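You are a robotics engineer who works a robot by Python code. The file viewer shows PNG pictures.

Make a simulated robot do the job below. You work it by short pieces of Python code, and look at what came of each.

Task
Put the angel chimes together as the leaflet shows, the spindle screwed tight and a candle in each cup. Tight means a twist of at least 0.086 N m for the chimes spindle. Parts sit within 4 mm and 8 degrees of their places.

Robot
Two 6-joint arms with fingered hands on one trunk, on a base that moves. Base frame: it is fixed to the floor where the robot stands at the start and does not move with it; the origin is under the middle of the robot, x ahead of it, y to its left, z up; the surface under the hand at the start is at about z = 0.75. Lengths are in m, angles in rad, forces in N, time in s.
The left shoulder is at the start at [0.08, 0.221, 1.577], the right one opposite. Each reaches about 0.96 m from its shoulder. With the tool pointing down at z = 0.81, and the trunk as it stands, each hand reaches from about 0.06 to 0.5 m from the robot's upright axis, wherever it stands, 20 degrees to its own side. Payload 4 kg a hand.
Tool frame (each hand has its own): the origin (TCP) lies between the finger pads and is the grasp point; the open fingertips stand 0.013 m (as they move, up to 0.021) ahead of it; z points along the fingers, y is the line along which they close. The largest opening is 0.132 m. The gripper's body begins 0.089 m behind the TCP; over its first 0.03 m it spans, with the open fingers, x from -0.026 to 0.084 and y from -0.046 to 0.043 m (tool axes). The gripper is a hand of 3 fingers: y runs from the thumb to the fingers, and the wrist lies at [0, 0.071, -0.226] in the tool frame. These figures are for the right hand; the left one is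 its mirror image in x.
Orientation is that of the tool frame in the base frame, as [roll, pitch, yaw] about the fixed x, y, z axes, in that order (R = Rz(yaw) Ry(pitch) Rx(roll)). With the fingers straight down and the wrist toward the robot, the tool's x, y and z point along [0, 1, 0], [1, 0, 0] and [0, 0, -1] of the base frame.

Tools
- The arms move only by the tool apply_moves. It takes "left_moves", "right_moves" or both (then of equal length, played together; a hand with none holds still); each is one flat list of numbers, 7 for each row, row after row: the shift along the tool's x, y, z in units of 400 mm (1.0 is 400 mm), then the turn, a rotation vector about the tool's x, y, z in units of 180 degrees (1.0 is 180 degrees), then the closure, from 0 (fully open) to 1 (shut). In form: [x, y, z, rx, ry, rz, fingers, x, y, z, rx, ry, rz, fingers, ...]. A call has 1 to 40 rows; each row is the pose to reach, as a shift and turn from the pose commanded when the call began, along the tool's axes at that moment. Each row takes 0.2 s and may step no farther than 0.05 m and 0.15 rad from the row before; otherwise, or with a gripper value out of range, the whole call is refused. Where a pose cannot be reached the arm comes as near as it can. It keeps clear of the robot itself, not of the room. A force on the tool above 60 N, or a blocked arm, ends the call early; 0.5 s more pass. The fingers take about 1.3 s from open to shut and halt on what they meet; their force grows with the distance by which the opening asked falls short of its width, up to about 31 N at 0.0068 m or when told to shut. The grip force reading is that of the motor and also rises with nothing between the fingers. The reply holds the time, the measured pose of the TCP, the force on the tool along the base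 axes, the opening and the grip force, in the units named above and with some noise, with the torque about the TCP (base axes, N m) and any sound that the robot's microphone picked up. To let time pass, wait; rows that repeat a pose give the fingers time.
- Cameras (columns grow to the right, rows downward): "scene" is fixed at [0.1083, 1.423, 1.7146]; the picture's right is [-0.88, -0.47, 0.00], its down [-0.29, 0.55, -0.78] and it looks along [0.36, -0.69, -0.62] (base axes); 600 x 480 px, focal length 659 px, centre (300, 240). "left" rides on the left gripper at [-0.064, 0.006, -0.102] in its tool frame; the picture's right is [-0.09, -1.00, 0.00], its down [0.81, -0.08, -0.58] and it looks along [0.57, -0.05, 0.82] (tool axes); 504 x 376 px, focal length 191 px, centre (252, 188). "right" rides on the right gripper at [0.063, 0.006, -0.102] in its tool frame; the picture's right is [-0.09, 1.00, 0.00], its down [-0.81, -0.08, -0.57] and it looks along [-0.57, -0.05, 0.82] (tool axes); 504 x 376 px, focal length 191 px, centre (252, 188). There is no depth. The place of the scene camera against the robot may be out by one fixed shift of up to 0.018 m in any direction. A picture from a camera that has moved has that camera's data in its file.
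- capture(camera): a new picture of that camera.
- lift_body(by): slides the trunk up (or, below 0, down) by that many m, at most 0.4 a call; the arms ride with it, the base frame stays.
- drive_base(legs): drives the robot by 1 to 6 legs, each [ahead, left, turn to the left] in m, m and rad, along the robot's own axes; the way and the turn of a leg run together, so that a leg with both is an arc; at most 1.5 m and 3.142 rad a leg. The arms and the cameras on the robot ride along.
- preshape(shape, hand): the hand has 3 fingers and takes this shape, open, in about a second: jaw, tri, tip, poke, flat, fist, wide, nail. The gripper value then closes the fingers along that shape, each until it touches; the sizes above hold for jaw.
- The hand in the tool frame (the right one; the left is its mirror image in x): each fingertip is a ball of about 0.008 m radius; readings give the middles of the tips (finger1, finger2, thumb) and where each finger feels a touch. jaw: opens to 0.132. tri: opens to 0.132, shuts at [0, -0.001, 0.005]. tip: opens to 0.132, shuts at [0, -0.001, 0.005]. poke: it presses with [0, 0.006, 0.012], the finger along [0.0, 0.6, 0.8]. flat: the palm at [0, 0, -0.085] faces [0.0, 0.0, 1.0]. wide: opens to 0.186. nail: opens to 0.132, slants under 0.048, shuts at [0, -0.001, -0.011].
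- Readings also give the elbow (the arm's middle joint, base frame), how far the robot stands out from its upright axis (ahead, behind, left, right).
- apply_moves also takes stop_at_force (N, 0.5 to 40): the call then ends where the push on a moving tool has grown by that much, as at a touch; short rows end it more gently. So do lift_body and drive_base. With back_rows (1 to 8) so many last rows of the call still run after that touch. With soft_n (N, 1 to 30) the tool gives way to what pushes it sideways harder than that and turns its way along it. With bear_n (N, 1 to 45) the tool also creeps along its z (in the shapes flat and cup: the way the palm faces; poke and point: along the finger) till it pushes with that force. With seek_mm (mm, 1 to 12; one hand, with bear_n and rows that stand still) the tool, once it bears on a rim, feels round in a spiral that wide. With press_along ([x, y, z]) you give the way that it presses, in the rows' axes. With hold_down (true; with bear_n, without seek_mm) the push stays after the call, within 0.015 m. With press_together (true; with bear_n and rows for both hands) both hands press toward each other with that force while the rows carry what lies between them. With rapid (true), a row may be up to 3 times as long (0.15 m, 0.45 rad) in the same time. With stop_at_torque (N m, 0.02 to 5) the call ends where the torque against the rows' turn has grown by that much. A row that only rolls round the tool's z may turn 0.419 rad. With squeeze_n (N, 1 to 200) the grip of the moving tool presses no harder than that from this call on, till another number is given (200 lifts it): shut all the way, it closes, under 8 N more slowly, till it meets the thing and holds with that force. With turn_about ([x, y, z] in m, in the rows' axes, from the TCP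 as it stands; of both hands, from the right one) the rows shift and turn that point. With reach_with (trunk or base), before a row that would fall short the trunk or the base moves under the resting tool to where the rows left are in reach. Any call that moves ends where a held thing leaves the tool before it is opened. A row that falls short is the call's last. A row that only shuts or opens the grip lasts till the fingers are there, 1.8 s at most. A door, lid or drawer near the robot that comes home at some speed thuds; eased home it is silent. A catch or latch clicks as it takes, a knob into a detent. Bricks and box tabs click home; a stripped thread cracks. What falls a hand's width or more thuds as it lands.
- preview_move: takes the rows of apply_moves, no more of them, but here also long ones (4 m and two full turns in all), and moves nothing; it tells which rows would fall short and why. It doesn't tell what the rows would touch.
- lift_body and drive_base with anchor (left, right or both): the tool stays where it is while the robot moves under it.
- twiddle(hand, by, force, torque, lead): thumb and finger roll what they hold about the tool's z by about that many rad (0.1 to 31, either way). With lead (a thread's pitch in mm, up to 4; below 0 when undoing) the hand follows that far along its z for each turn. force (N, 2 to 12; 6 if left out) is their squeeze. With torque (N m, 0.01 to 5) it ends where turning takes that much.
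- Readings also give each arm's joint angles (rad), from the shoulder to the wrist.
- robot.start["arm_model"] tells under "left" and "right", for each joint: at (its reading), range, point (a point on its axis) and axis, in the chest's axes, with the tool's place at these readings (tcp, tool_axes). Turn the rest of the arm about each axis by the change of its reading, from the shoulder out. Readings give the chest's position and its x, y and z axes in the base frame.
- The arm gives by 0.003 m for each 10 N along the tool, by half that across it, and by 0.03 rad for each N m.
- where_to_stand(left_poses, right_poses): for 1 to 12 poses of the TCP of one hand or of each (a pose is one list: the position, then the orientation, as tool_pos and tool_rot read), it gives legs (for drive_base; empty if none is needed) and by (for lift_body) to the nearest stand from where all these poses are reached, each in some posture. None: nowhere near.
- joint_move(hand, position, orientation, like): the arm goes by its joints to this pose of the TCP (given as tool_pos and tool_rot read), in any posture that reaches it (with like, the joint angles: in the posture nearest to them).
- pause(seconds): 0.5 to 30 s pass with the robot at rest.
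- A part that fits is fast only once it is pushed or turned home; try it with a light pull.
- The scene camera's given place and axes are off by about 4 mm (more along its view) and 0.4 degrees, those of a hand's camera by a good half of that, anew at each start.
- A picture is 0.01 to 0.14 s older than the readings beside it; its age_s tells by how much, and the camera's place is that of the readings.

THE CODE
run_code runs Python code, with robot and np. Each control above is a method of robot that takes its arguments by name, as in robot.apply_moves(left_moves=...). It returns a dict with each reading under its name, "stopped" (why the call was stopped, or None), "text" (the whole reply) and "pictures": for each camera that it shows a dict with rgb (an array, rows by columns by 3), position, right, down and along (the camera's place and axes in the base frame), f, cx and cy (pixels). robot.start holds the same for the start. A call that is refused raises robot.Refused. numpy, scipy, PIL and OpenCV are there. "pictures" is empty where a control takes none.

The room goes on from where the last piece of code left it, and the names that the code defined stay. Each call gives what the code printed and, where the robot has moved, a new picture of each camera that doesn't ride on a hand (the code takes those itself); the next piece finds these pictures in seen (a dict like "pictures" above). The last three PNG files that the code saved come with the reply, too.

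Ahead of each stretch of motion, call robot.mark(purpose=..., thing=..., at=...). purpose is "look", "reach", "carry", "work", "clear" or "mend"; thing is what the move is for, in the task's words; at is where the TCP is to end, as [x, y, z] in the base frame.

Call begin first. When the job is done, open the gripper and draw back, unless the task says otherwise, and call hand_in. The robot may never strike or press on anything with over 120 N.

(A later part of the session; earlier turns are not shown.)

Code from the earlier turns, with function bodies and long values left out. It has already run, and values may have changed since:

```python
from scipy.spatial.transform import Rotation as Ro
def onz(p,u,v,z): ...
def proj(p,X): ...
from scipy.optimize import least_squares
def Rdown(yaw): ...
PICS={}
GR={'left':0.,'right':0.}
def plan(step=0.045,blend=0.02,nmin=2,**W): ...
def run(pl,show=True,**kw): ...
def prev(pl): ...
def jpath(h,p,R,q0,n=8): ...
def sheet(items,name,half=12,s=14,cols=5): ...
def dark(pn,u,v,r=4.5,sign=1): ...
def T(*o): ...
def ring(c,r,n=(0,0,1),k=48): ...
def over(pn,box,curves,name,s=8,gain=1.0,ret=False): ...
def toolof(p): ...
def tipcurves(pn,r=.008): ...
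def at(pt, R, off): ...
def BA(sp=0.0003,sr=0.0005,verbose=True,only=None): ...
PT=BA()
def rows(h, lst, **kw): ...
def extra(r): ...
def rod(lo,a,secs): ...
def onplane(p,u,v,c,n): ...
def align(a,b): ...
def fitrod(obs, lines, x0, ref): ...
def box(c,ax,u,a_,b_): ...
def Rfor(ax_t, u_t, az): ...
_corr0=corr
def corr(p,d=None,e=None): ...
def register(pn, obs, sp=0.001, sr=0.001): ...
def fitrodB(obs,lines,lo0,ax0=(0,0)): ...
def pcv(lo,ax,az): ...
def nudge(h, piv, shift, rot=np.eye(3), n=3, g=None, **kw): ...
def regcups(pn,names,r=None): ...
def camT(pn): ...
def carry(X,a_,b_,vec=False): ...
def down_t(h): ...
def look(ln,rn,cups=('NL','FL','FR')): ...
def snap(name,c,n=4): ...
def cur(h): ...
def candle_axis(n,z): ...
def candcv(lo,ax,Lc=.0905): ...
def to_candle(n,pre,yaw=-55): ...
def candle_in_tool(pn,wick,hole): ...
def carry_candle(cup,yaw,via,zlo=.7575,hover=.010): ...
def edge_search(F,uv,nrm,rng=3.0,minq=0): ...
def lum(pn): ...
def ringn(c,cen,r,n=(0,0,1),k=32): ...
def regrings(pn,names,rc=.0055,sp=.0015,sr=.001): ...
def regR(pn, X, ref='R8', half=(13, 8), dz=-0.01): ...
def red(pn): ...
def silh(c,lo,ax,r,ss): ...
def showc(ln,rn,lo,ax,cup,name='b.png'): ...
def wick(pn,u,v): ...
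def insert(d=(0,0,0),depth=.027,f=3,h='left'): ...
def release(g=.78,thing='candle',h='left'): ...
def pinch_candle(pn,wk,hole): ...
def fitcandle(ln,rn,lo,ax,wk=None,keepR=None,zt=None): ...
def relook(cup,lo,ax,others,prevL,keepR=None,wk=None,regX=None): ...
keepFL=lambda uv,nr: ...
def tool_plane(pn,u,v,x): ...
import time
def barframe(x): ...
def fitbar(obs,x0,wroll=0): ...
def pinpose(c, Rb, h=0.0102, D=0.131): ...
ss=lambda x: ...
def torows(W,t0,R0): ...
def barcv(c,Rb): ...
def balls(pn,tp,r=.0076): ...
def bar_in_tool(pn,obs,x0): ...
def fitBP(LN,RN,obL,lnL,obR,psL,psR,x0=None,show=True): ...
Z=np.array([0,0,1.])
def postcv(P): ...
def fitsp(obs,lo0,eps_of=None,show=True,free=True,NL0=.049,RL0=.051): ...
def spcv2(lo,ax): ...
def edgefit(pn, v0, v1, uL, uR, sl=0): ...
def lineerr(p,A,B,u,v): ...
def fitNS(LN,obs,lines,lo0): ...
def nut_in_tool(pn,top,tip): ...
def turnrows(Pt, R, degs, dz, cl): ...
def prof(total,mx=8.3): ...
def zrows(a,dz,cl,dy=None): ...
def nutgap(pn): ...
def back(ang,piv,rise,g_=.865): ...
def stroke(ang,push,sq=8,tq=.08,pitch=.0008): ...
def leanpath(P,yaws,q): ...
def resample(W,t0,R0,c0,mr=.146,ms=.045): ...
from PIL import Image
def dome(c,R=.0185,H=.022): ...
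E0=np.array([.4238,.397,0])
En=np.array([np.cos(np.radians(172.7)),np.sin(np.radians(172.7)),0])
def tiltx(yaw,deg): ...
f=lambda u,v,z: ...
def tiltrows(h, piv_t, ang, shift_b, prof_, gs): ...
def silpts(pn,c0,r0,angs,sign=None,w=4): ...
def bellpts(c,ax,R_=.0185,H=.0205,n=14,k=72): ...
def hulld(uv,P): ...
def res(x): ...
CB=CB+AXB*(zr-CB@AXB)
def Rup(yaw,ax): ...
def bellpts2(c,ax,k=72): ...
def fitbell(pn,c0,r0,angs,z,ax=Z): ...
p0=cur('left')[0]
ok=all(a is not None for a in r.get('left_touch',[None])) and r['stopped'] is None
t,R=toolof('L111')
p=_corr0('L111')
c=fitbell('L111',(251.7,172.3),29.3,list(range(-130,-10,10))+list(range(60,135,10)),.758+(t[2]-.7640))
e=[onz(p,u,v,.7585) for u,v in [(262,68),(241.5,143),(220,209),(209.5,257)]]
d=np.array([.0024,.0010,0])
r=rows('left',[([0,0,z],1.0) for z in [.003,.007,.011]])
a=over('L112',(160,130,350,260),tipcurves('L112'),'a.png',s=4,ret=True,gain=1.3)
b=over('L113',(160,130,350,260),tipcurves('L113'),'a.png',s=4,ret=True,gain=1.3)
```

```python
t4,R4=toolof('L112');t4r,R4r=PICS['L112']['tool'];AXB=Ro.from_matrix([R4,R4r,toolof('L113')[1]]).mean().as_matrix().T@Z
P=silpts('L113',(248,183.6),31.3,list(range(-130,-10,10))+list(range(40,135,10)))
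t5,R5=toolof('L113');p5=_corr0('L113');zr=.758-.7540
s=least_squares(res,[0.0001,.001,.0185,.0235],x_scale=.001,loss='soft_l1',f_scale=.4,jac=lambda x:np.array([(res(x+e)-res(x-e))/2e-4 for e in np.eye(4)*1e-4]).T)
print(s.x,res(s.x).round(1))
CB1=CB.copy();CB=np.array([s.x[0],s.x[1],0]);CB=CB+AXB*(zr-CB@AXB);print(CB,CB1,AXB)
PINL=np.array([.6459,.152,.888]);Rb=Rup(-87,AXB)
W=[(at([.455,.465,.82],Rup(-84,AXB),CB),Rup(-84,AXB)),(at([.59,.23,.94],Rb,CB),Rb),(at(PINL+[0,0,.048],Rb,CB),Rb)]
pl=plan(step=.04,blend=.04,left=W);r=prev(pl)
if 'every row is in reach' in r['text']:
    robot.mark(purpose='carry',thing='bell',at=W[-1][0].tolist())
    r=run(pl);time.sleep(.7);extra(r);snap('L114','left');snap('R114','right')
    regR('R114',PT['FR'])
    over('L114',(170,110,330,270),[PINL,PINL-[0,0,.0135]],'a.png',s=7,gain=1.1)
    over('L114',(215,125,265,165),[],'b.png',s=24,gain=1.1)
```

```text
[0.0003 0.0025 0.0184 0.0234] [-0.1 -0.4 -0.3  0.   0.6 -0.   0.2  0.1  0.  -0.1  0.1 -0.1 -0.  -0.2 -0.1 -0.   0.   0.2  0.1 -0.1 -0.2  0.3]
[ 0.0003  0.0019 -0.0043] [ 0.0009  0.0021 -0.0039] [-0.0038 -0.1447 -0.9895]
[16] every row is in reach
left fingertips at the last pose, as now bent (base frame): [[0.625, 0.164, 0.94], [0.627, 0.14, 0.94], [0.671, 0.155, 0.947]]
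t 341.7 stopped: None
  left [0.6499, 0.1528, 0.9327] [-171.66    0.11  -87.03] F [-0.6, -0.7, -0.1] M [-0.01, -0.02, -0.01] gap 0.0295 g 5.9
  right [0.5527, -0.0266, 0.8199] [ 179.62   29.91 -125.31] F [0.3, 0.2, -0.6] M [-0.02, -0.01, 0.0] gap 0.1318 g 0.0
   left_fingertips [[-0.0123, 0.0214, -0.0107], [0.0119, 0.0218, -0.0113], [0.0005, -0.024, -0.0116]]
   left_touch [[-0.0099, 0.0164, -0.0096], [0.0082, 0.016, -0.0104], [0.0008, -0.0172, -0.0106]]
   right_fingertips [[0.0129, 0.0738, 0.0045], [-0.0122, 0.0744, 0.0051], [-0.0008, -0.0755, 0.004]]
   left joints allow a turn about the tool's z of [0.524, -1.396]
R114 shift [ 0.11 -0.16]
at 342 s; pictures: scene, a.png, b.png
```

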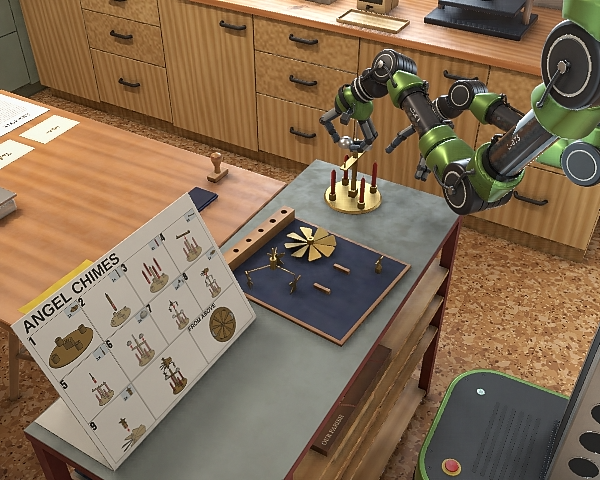

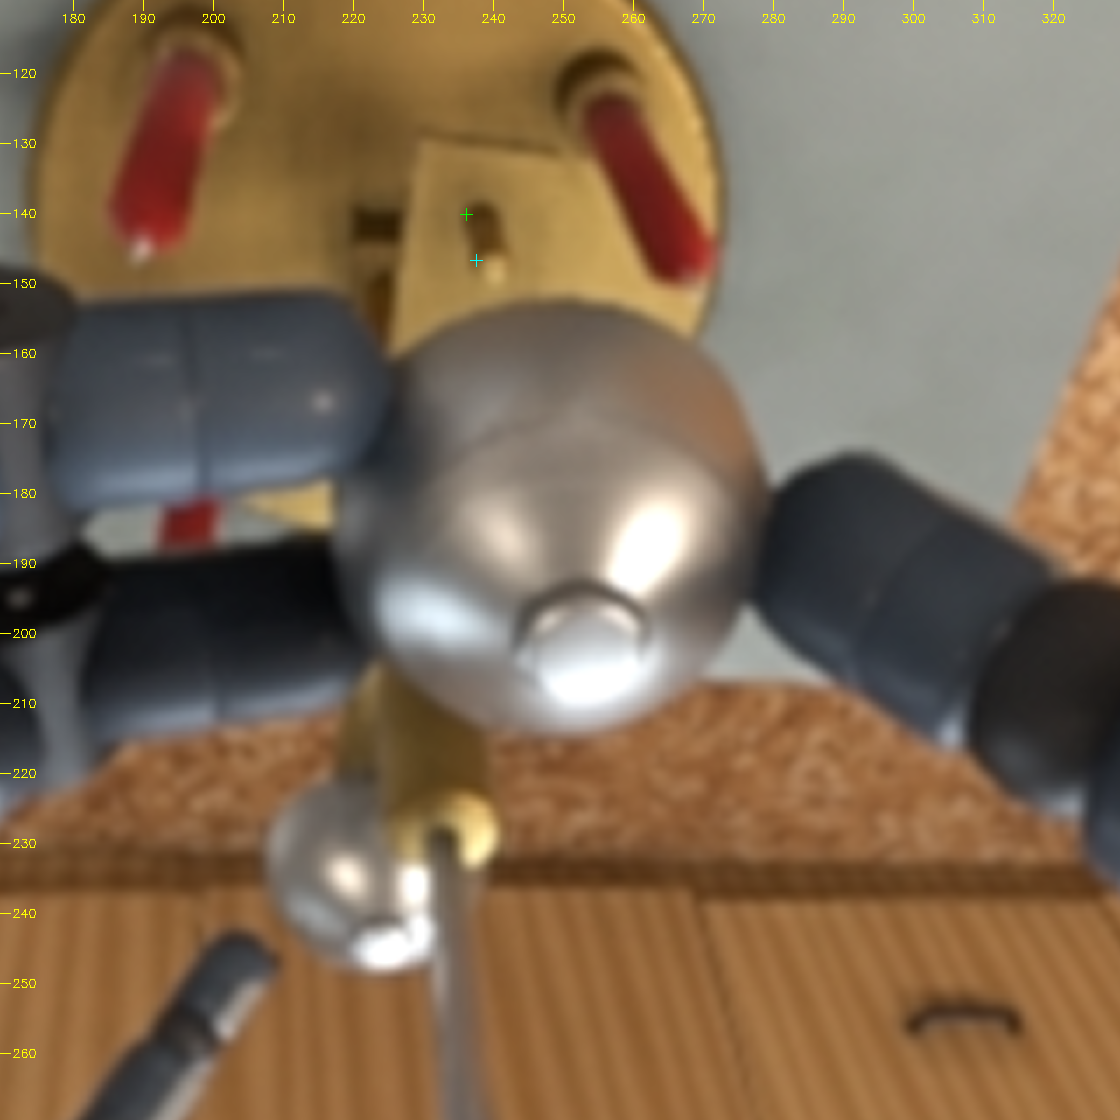

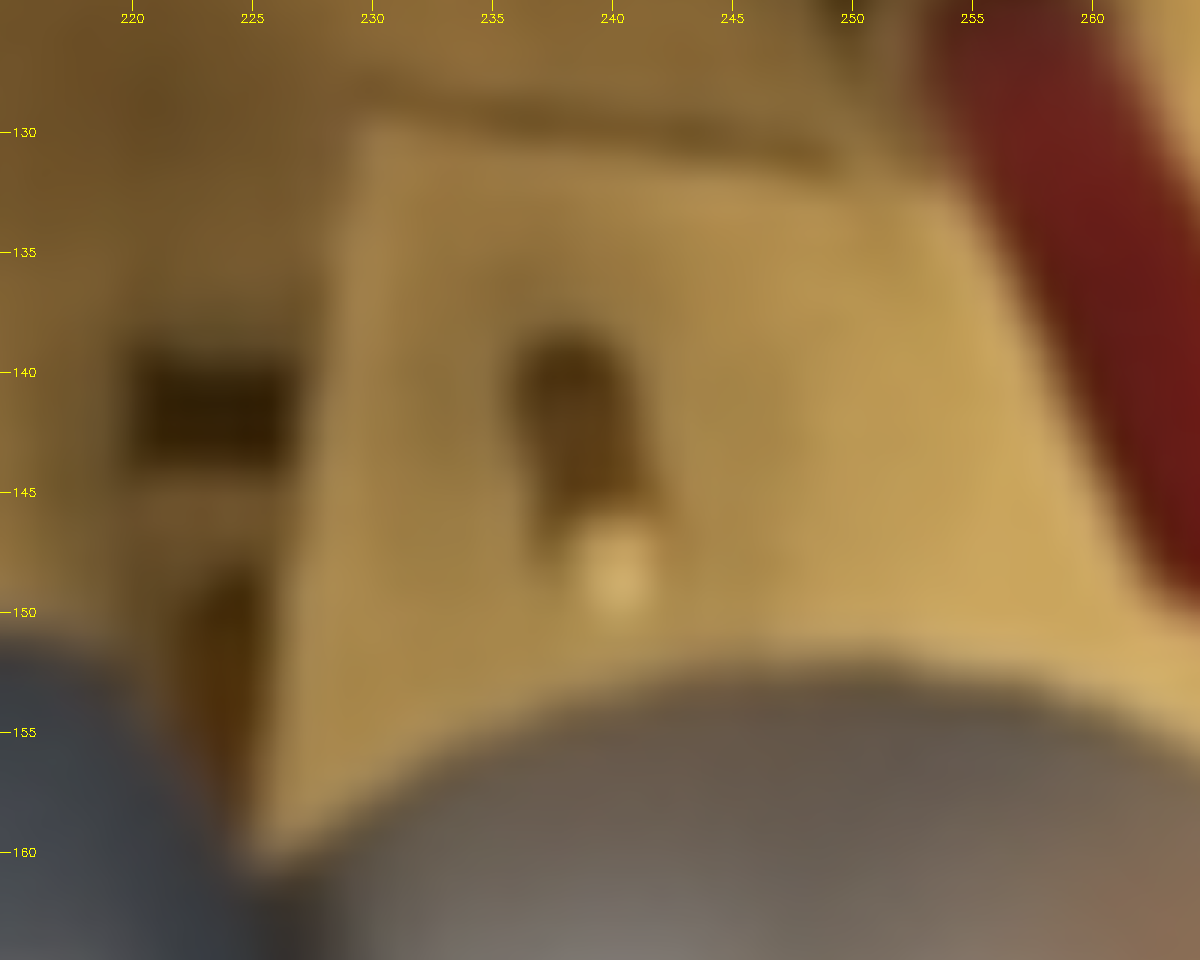

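```python
t,R=toolof('L114');c=t+R@CB;print(t,c,R@AXB)
h=c[2]-.8880
q1=onz(_corr0('L114'),239.6,148.3,.888)-c;q2=onz(_corr0('L114'),238.3,140.9,.8745)-c;print(q1,q2)
d=(q1+q2)/2-.0004*R[:,0];d[2]=-(h-.0055);print(d)
robot.mark(purpose='carry',thing='bell',at=(t+d).tolist())
r=rows('left',[(d*ss(k/4),1.0) for k in range(1,5)]);time.sleep(.7)
snap('L115','left');snap('R115','right');regR('R115',PT['FR'])
over('R115',(245,250,335,330),[],'b.png',s=14,gain=1.1)
over('L115',(170,110,330,290),[],'a.png',s=6,gain=1.1)
```

```text
[0.6498 0.1527 0.9327] [0.6474 0.1523 0.9367] [-0.0002  0.0033  1.    ]
[ 0.0003 -0.0015 -0.0487] [ 0.0004 -0.0008 -0.0622]
[ 0.0003 -0.0008 -0.0432]
t 343.1 stopped: None
  left [0.6498, 0.1528, 0.8893] [-171.72    0.17  -86.97] F [1.4, 0.0, -0.1] M [-0.02, 0.0, 0.01] gap 0.0296 g 5.9
  right [0.5527, -0.0266, 0.8199] [ 179.62   29.91 -125.31] F [-0.3, -0.2, -0.2] M [0.0, 0.01, 0.03] gap 0.1318 g 0.1
R115 shift [ 0.12 -0.21]
at 343 s; pictures: scene, b.png, a.png
```

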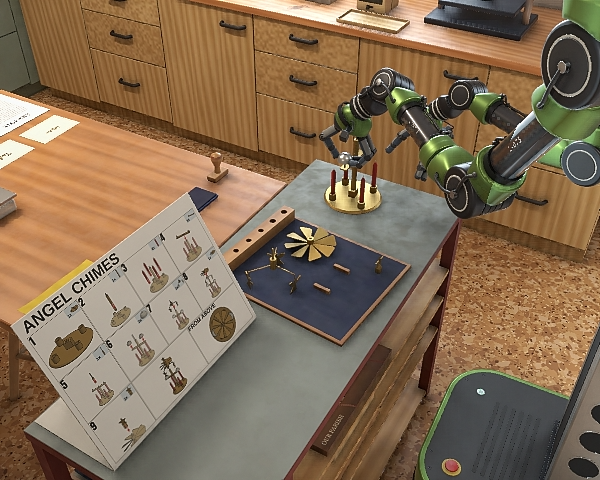

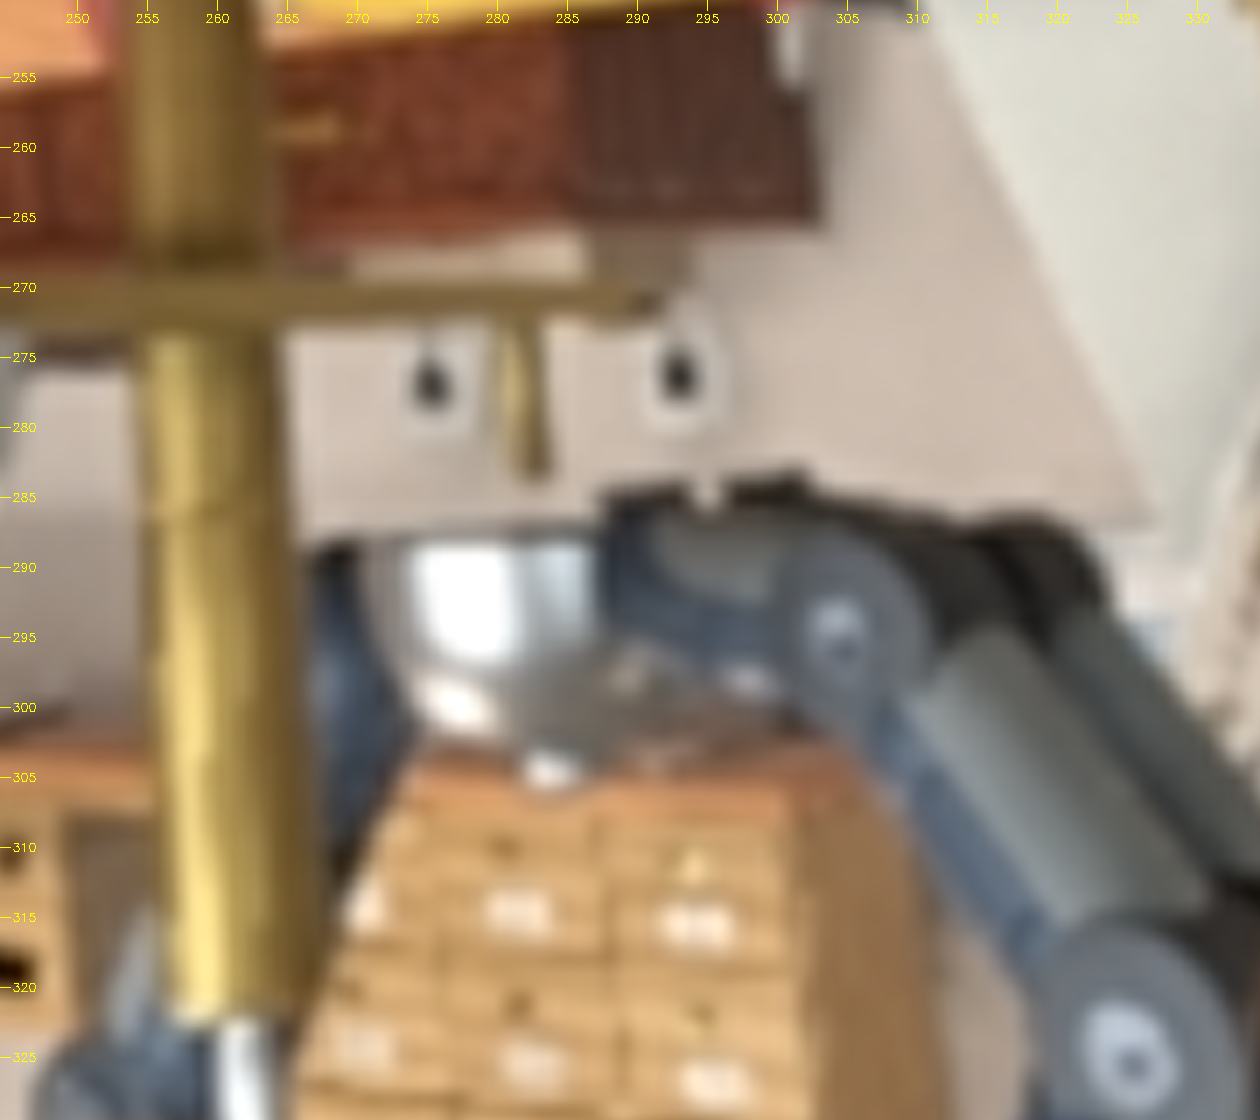

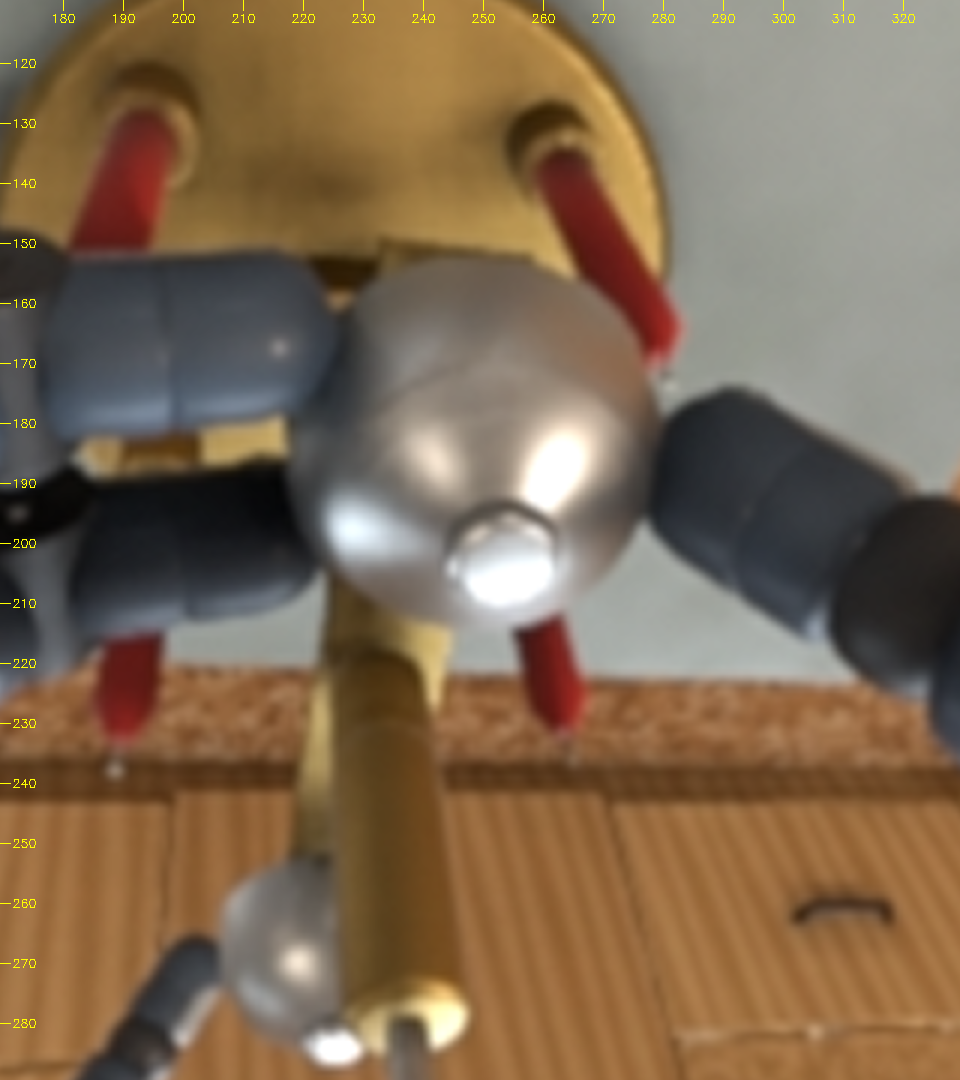

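```python
t,R=toolof('L115');c=t+R@CB
print([ (onz(_corr0('L115'),u,v,c[2]-.019)-c).round(4) for u,v in [(232.7,150.3),(258,153)]])
robot.mark(purpose='carry',thing='bell',at=[0.650,0.1528,0.869])
d=np.array([.0004,-.0001,0])
r=rows('left',[(d-[0,0,z],1.0) for z in [.002,.005,.008,.011,.014,.017,.019,.0205]],stop_at_force=2);time.sleep(.7);extra(r)
snap('L116','left');snap('R116','right');regR('R116',PT['FR'])
over('R116',(200,240,335,330),[],'b.png',s=10,gain=1.1)
over('L116',(170,110,330,290),[],'a.png',s=5,gain=1.1)
```

```text
[array([-0.0083,  0.01  , -0.019 ]), array([ 0.0084,  0.0094, -0.019 ])]
t 345.1 stopped: None
  left [0.6493, 0.1529, 0.8682] [-171.72    0.06  -87.03] F [-0.1, -1.0, 1.0] M [0.02, 0.02, -0.02] gap 0.0296 g 6.0
  right [0.5527, -0.0266, 0.82] [ 179.62   29.91 -125.31] F [0.4, -1.1, 0.0] M [0.0, -0.01, 0.0] gap 0.1318 g 0.1
   left_fingertips [[-0.0123, 0.0214, -0.0107], [0.0119, 0.0218, -0.0113], [0.0005, -0.024, -0.0116]]
   left_touch [[-0.0092, 0.0164, -0.009], [0.0089, 0.016, -0.0106], [-0.0001, -0.018, -0.0101]]
   right_fingertips [[0.0129, 0.0738, 0.0045], [-0.0122, 0.0744, 0.0051], [-0.0008, -0.0755, 0.004]]
   left joints allow a turn about the tool's z of [0.524, -5.411]
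R116 shift [ 0.07 -0.25]
at 345 s; pictures: scene, b.png, a.png
```

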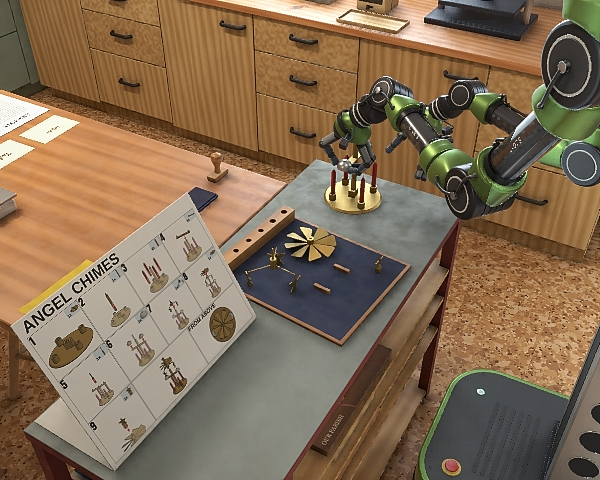

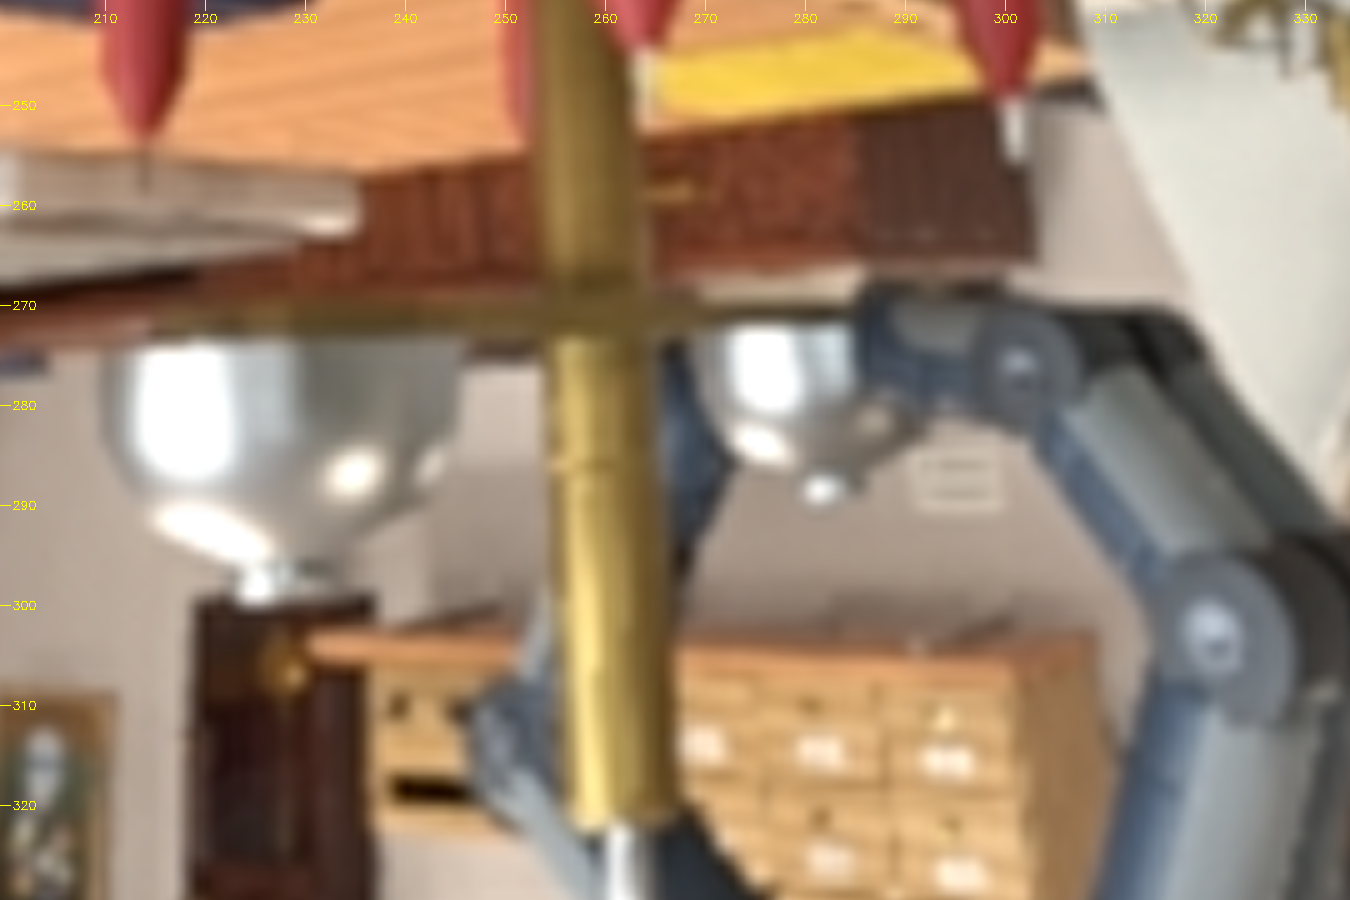

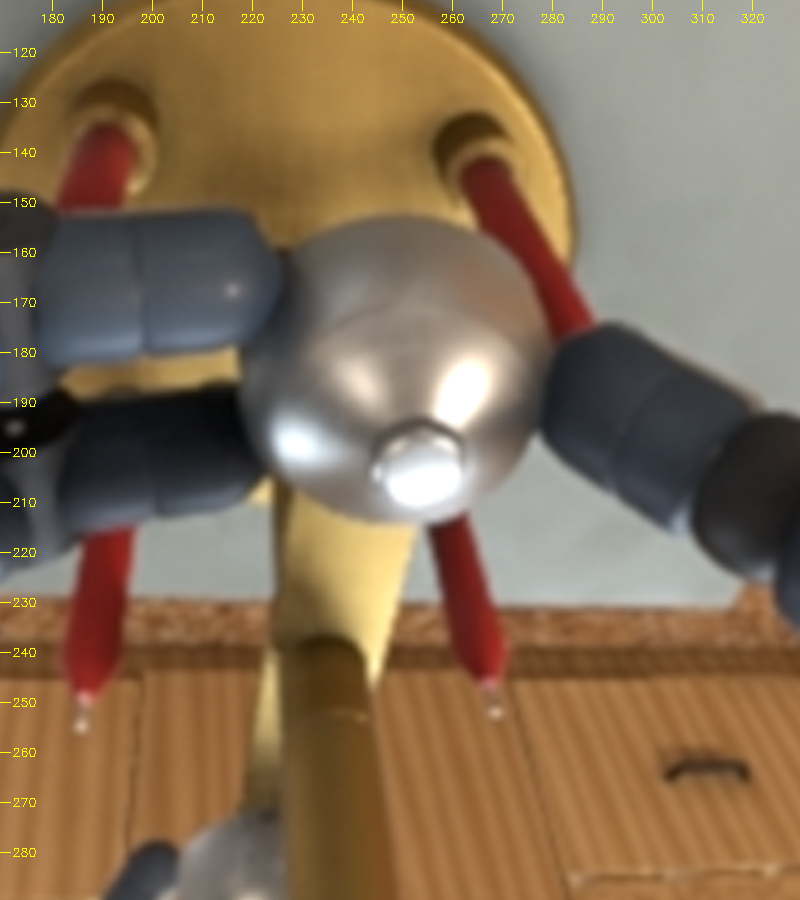

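```python
p0,R0=cur('left')
robot.mark(purpose='clear',thing='bell',at=(p0+[0,0,.05]).tolist())
r=rows('left',[([0,0,0],.68)]);extra(r)
HUB=np.array([.6632,.4800,.8194]);OFFN=np.array([-.0062,.0005,-.011])
hov=at([HUB[0],HUB[1],.872],-45,OFFN)
W=[(p0+[0,0,.055],R0,.68),(np.array([.655,.28,.925]),tiltx(-72,4),.72),(hov+[0,-.03,.025],-47,.76),(hov,-45,.76)]
pl=plan(step=.045,blend=.025,left=W);r=prev(pl)
if 'every row is in reach' in r['text']:
    robot.mark(purpose='reach',thing='angel carrier',at=hov.tolist())
    r=run(pl);time.sleep(.7);extra(r);snap('L117','left');snap('R117','right');snap('S39','scene')
    regR('R117',PT['FR'])
    over('L117',(160,70,350,240),tipcurves('L117')+[HUB],'a.png',s=7,gain=1.3)
    over('R117',(190,240,330,340),[],'b.png',s=10,gain=1.1)
```

```text
t 346.3 stopped: None
  left [0.651, 0.1532, 0.8693] [-171.77    0.17  -86.92] F [-0.3, -0.3, 0.3] M [0.02, -0.02, 0.01] gap 0.0418 g 0.0
  right [0.5527, -0.0266, 0.82] [ 179.62   29.91 -125.31] F [0.6, -0.4, 0.8] M [0.0, 0.0, 0.01] gap 0.1318 g 0.0
   left_mean force [-0.08, 0.14, 0.42]
   left_fingertips [[-0.0114, 0.0286, -0.0109], [0.0117, 0.0287, -0.0116], [0.0006, -0.03, -0.0116]]
   right_mean force [0.03, 0.04, 0.09]
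   right_fingertips [[0.0129, 0.0738, 0.0045], [-0.0122, 0.0744, 0.0051], [-0.0008, -0.0755, 0.004]]
   left joints allow a turn about the tool's z of [0.524, -5.411]
[12] every row is in reach
left fingertips at the last pose, as now bent (base frame): [[0.64, 0.464, 0.871], [0.656, 0.447, 0.871], [0.689, 0.497, 0.872]]
t 349.4 stopped: None
  left [0.6672, 0.4757, 0.8597] [-179.97   -0.17  -45.26] F [-0.7, 0.1, 0.2] M [0.01, -0.02, -0.01] gap 0.0328 g 0.1
  right [0.5533, -0.0261, 0.8212] [ 179.62   29.91 -125.31] F [0.2, -0.3, -0.2] M [-0.02, 0.0, 0.0] gap 0.1318 g 0.1
   left_fingertips [[-0.0113, 0.0243, -0.0111], [0.0119, 0.0239, -0.0096], [0.0006, -0.0248, -0.0116]]
   right_fingertips [[0.0129, 0.0738, 0.0045], [-0.0122, 0.0744, 0.0051], [-0.0008, -0.0755, 0.004]]
   left joints allow a turn about the tool's z of [0.698, -1.047]
R117 shift [-0.14 -0.45]
at 349 s; pictures: scene, a.png, b.png
```

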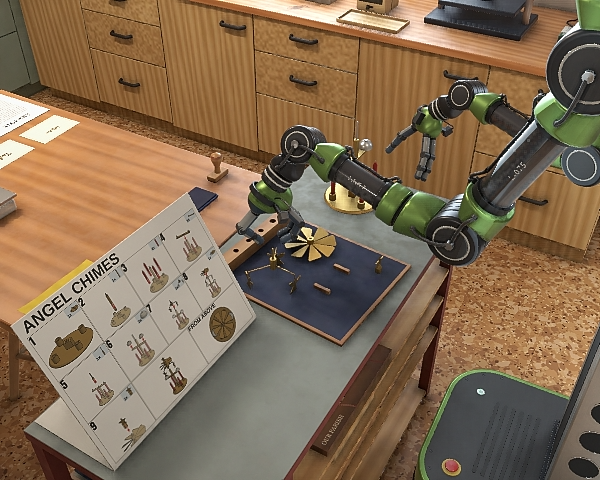

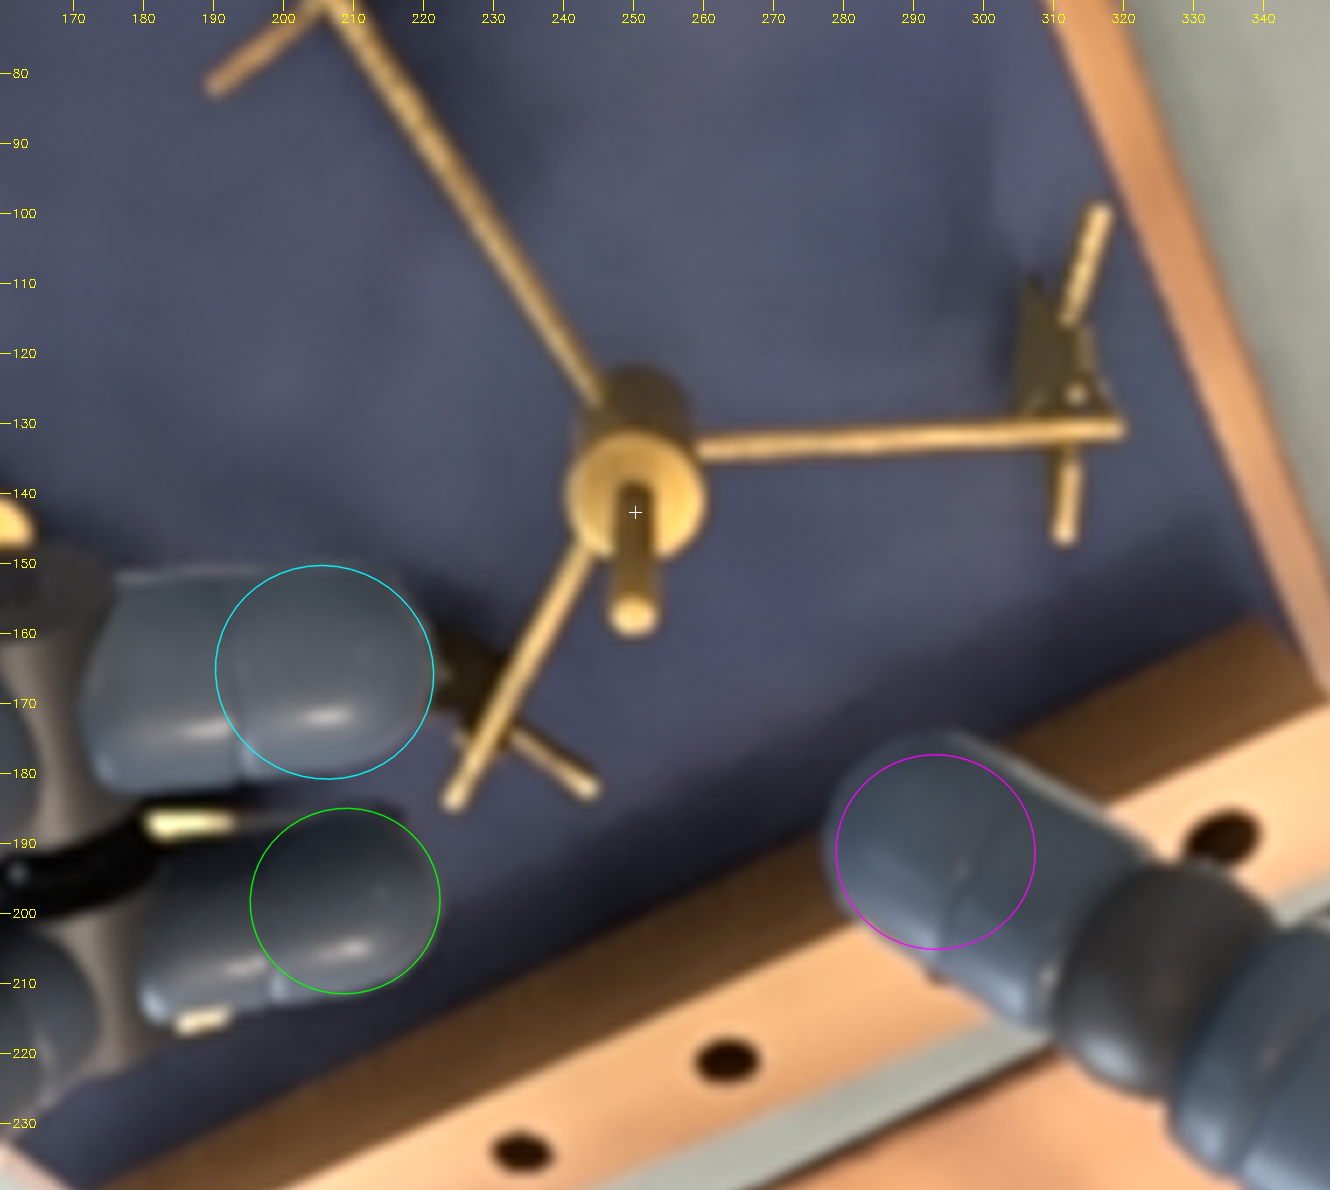

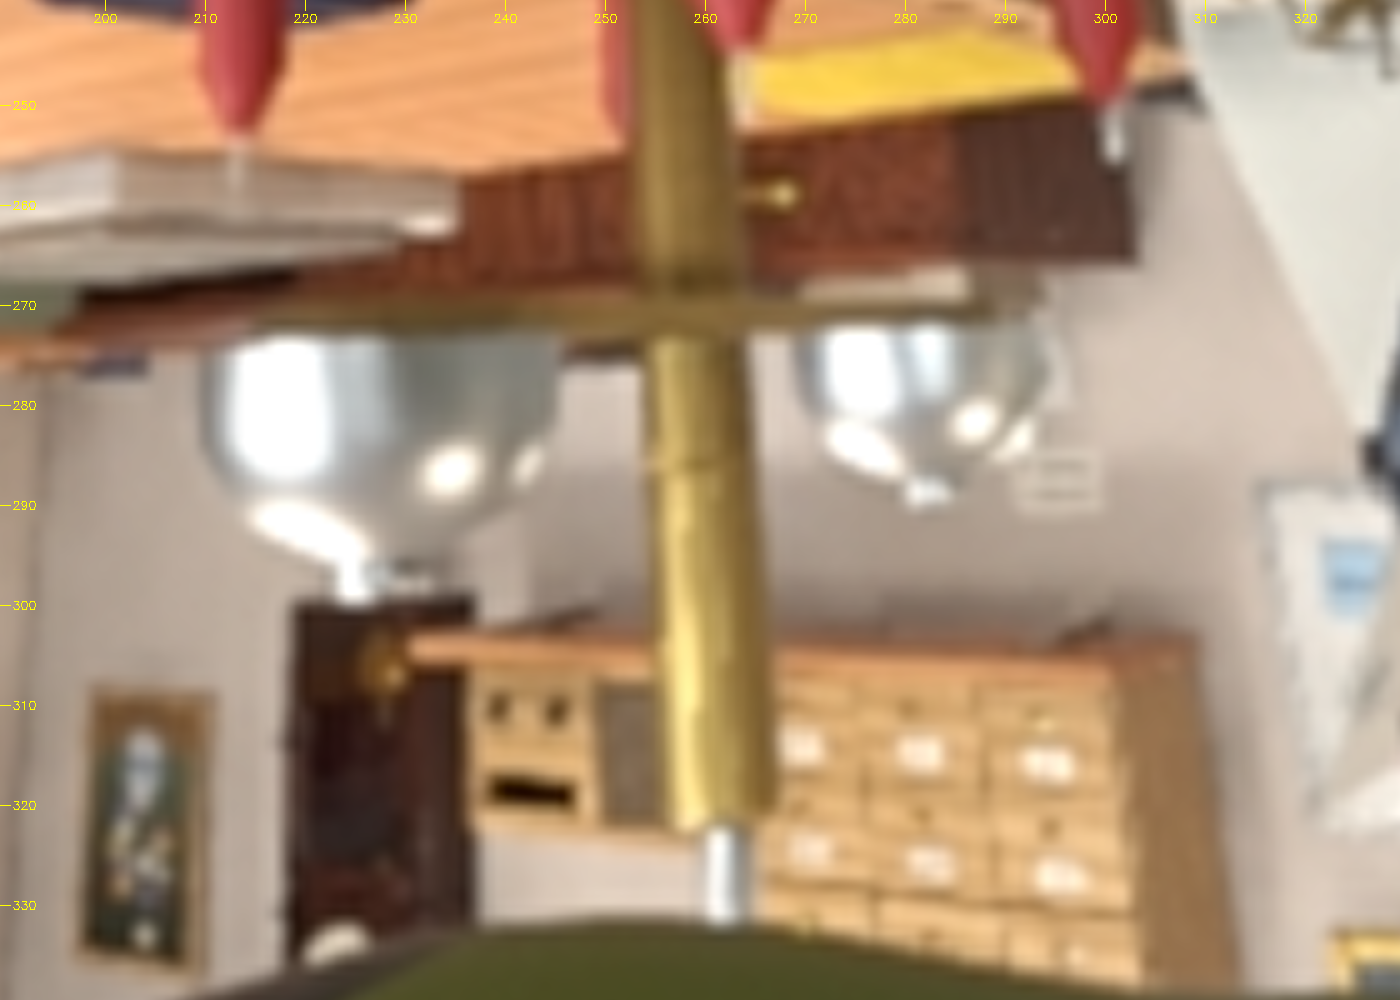

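```python
over('L117',(170,30,290,110),[],'a.png',s=10,gain=1.3)
over('L109',(290,130,504,300),[],'b.png',s=7,gain=1.3)
```

```text
at 349 s; pictures: a.png, b.png
```

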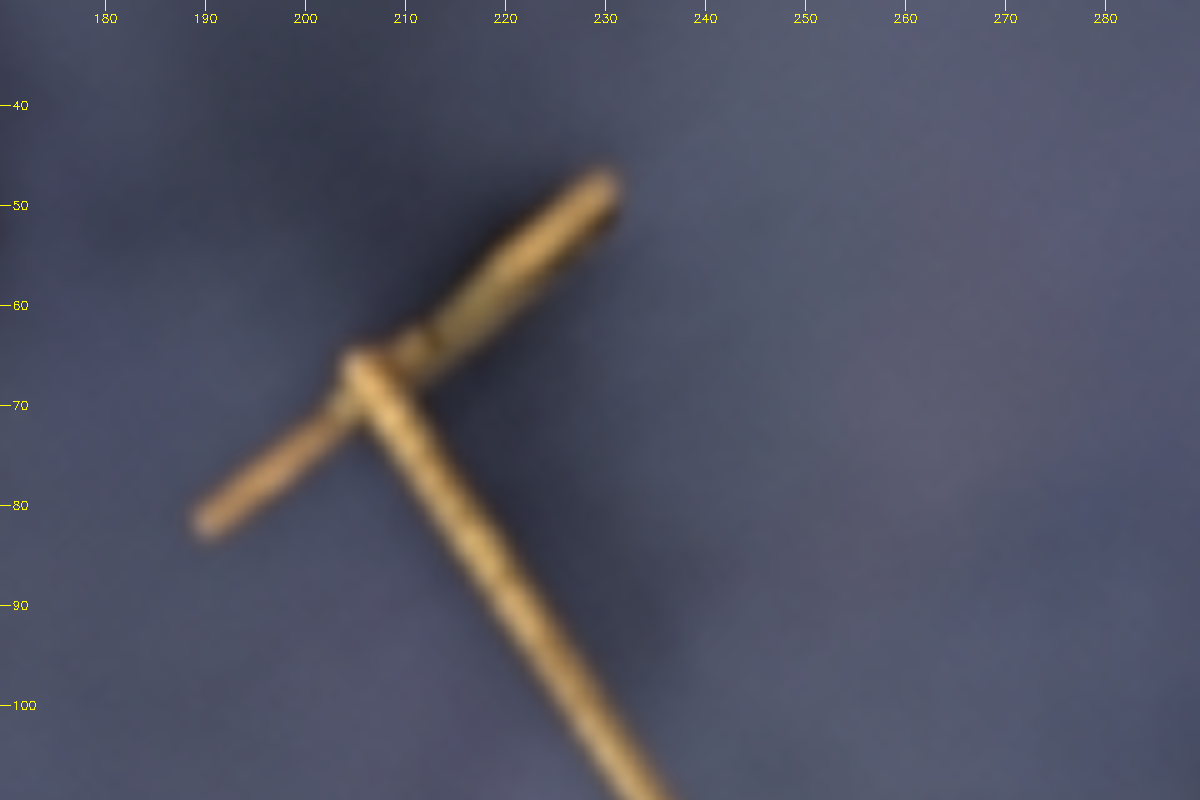

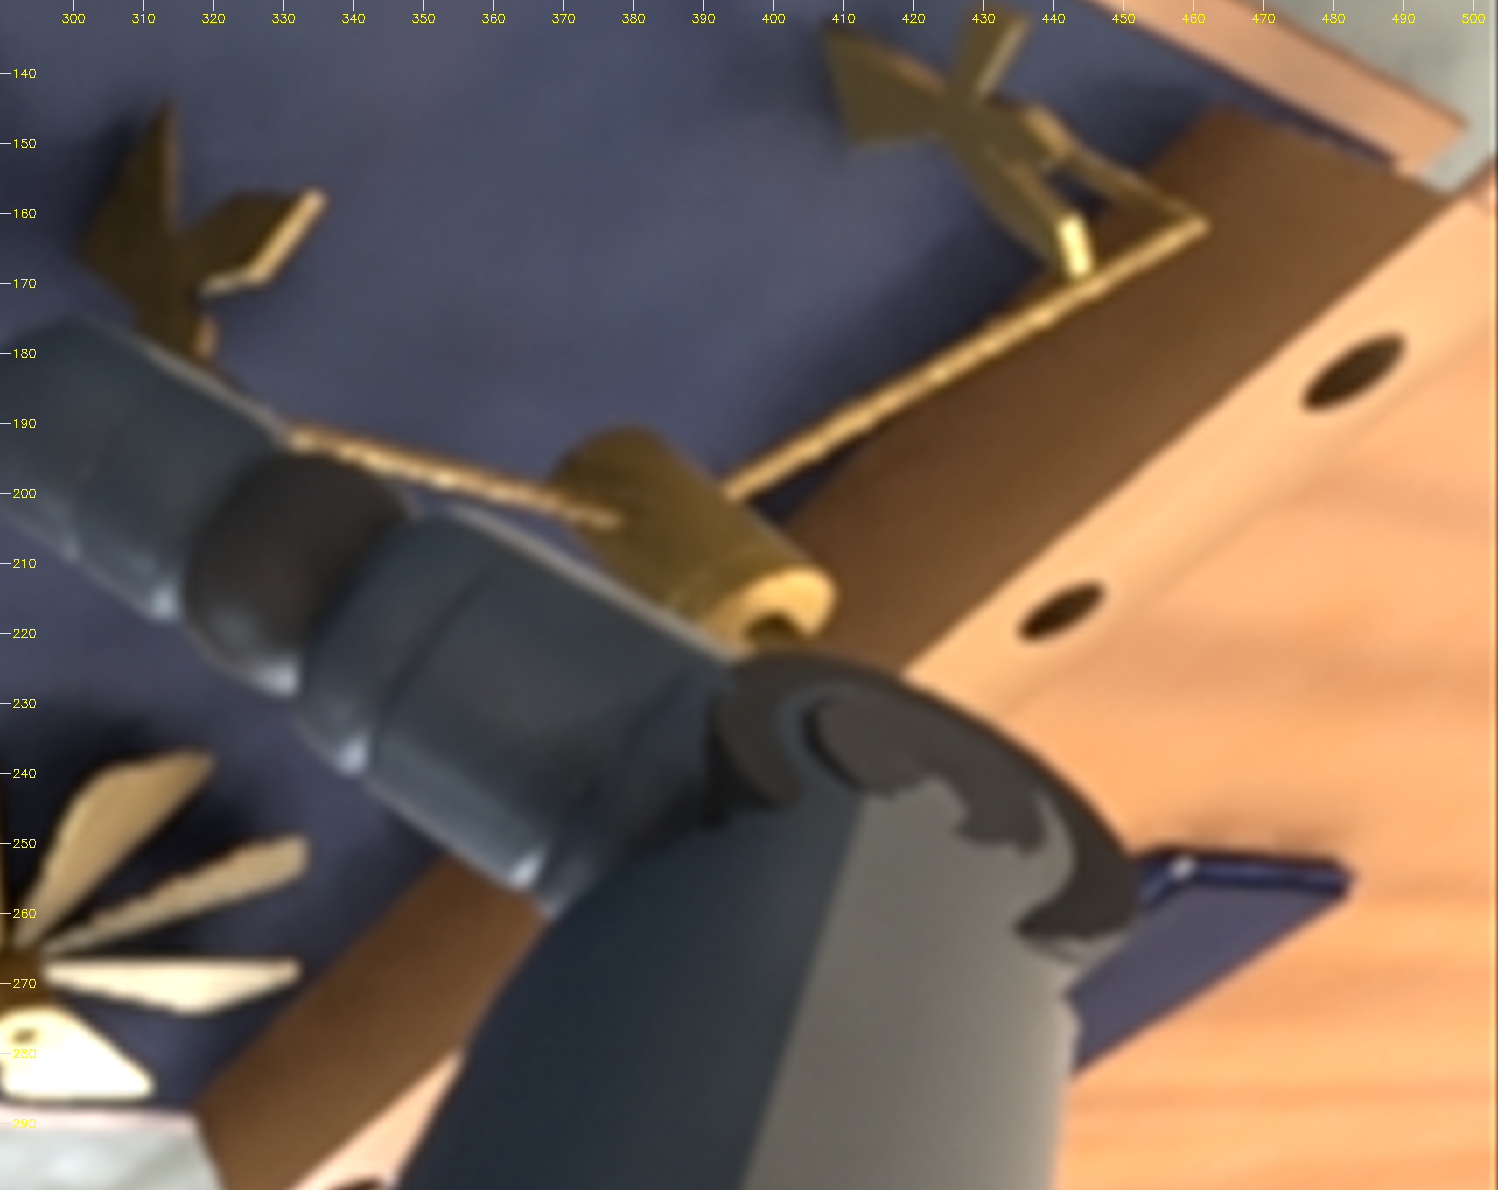

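```python
u_=lambda a:np.array([np.cos(a),np.sin(a),0])
def cmodel(x):
    cx,cy,zt,za,zp,L,az,rh,Lf,wf=x[:10];c=np.array([cx,cy,0])
    M={'top':c+[0,0,zt],'pin':c+[0,0,zp]}
    for k in range(3):
        a=az+k*2*np.pi/3;M['e%d'%k]=c+L*u_(a)+[0,0,za];M['r%d'%k]=c+rh*u_(a)+[0,0,za]
        M['fa%d'%k]=c+Lf*u_(a)+wf*u_(a+np.pi/2)+[0,0,.7585];M['fb%d'%k]=c+Lf*u_(a)-wf*u_(a+np.pi/2)+[0,0,.7585]
    return M
OB={'L117':{'top':(250.3,140.6),'pin':(250,157.5),'e0':(319.3,130.9),'e1':(205.2,66),'e2':(224.3,184.3),'r1':(244.8,127),'fa0':(307,108.5)},
 'L109':{'top':(398.7,218),'e0':(461,161.7),'r1':(378,204),'fa0':(407,134),'fb0':(411.5,151),'fb1':(313.7,143.5),'fa1':(300.5,166)},
 'L98':{'top':(452,281.3),'pin':(485,322),'fa0':(466,213),'fb0':(456.5,228),'fb1':(399.5,185.5),'fa1':(375,198.5)},
 'S39':{'top':(272.4,258),'pin':(272,247.8),'e1':(294,274),'e2':(276,246.8)}}
def cres(x):
    M=cmodel(x);o=[]
    for i,(pn,ob) in enumerate(OB.items()):
        sh=x[10+3*i:13+3*i];o+=list(sh/.001*.5)
        for k,uv in ob.items(): o+=list(proj(corr(pn),M[k]+sh)-uv)
    return np.array(o)
x0=np.r_[.663,.48,.819,.803,.847,.06,np.radians(53),.007,.059,.011,np.zeros(12)]
s=least_squares(cres,x0,x_scale=.001,loss='soft_l1');print(s.x[:10].round(4),np.degrees(s.x[6]),s.x[10:].round(4));print(cres(s.x).round(1))
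XC=s.x.copy();t,R=toolof('L117')
top=onz(_corr0('L117'),250.3,140.6,XC[2]+XC[12]);print(top,R.T@(top-t),t)
dist=np.dot(top-corr('L117')['position'],corr('L117')['along']);print('dia',20*dist/191)
for zb in [.794,.796,.798]: print(zb,proj(_corr0('L117'),ring(np.r_[top[:2],zb],.0072))[:,1].min())
```

```text
[0.6624 0.4797 0.8191 0.804  0.8469 0.0576 0.8678 0.0074 0.0561 0.011 ] 49.720174141563604 [ 0.0002  0.0005 -0.0007 -0.0006 -0.0006 -0.0009 -0.0005  0.0005 -0.      0.001  -0.0004  0.0011]
[ 0.1  0.2 -0.4 -0.2  1.  -0.2  0.5 -0.4  4.   3.  -2.6 -3.3 -0.7  0.9 -0.1 -0.3 -0.6 -0.3 -0.3 -0.5 -0.4 -0.1  0.5  1.9 -0.1 -1.5  0.7 -2.6 -0.7 -2.   0.2
  2.9 -0.   1.2 -0.3  0.2 -0.  -0.4  0.4  0.7 -0.8  0.3 -0.7  0.1 -0.7 -0.6  2.2 -0.3  1.   0.5 -0.2  0.6  0.   0.1  0.1  0.2 -0.6  0.3  1.   0.1]
[0.6622 0.4808 0.8184] [-0.0065  0.0008  0.041 ] [0.6673 0.4768 0.8594]
dia 0.015418550022428784
0.794 121.59175685567796
0.796 122.30715683600093
0.798 123.03712737002976
at 349 s; pictures: none, as the robot has not moved
```

```python
def gorel(h,pn,ptool,target,Rt,n,g=None,last=None,**kw):
    # move so that the tool point ptool goes to target (measured in picture pn) with orientation Rt
    t,R=toolof(pn);Rc=cur(h)[1];p=t+R@ptool
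    rot=Rt@Rc.T;rv=Ro.from_matrix(rot).as_rotvec();out=[]
    for k in range(1,n+1):
        s=ss(k/n);Rs=Ro.from_rotvec(rv*s).as_matrix();d=(target-p)*s+(Rs-np.eye(3))@(t-p)
        out.append(np.r_[Rc.T@d/.4,Rc.T@rv*s/np.pi,GR[h] if g is None else g])
    if last is not None: out.append(np.r_[out[-1][:6],last])
    return run({h+'_moves':np.array(out)},**kw)
def cant(yaw,a,b): return Rdown(yaw)@Ro.from_euler('xy',[a,b],degrees=True).as_matrix()
PM=np.array([-.0062,.0003,-.0112])
robot.mark(purpose='reach',thing='angel carrier',at=at(top-[0,0,.0045],cant(-40,-4,4),PM).tolist())
r=gorel('left','L117',PM,top-[0,0,.0045],cant(-40,-4,4),6,g=.78)
time.sleep(.5);extra(r);snap('L118','left')
over('L118',(190,120,320,240),tipcurves('L118'),'a.png',s=10,gain=1.3)
t,R=toolof('L118');q=onz(_corr0('L118'),*proj(_corr0('L118'),top),top[2]);print(t,R.T@(top-t),proj(_corr0('L118'),top))
```

```text
t 351.3 stopped: None
  left [0.6678, 0.4753, 0.8049] [176.13  -3.61 -39.94] F [-0.3, 0.3, 1.1] M [-0.03, -0.02, 0.01] gap 0.0286 g 0.0
  right [0.5533, -0.0261, 0.8213] [ 179.56   29.91 -125.36] F [0.2, 0.4, -0.1] M [-0.01, 0.0, 0.02] gap 0.1318 g 0.1
   left_fingertips [[-0.0126, 0.0215, -0.01], [0.0116, 0.0223, -0.0112], [-0.0003, -0.0243, -0.0121]]
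   right_fingertips [[0.0129, 0.0738, 0.0045], [-0.0122, 0.0744, 0.0051], [-0.0008, -0.0755, 0.004]]
   left joints allow a turn about the tool's z of [0.698, -1.396]
[0.6673 0.4753 0.8055] [-0.0067 -0.0001 -0.0134] [251.3187 178.9799]
at 351 s; pictures: scene, a.png
```

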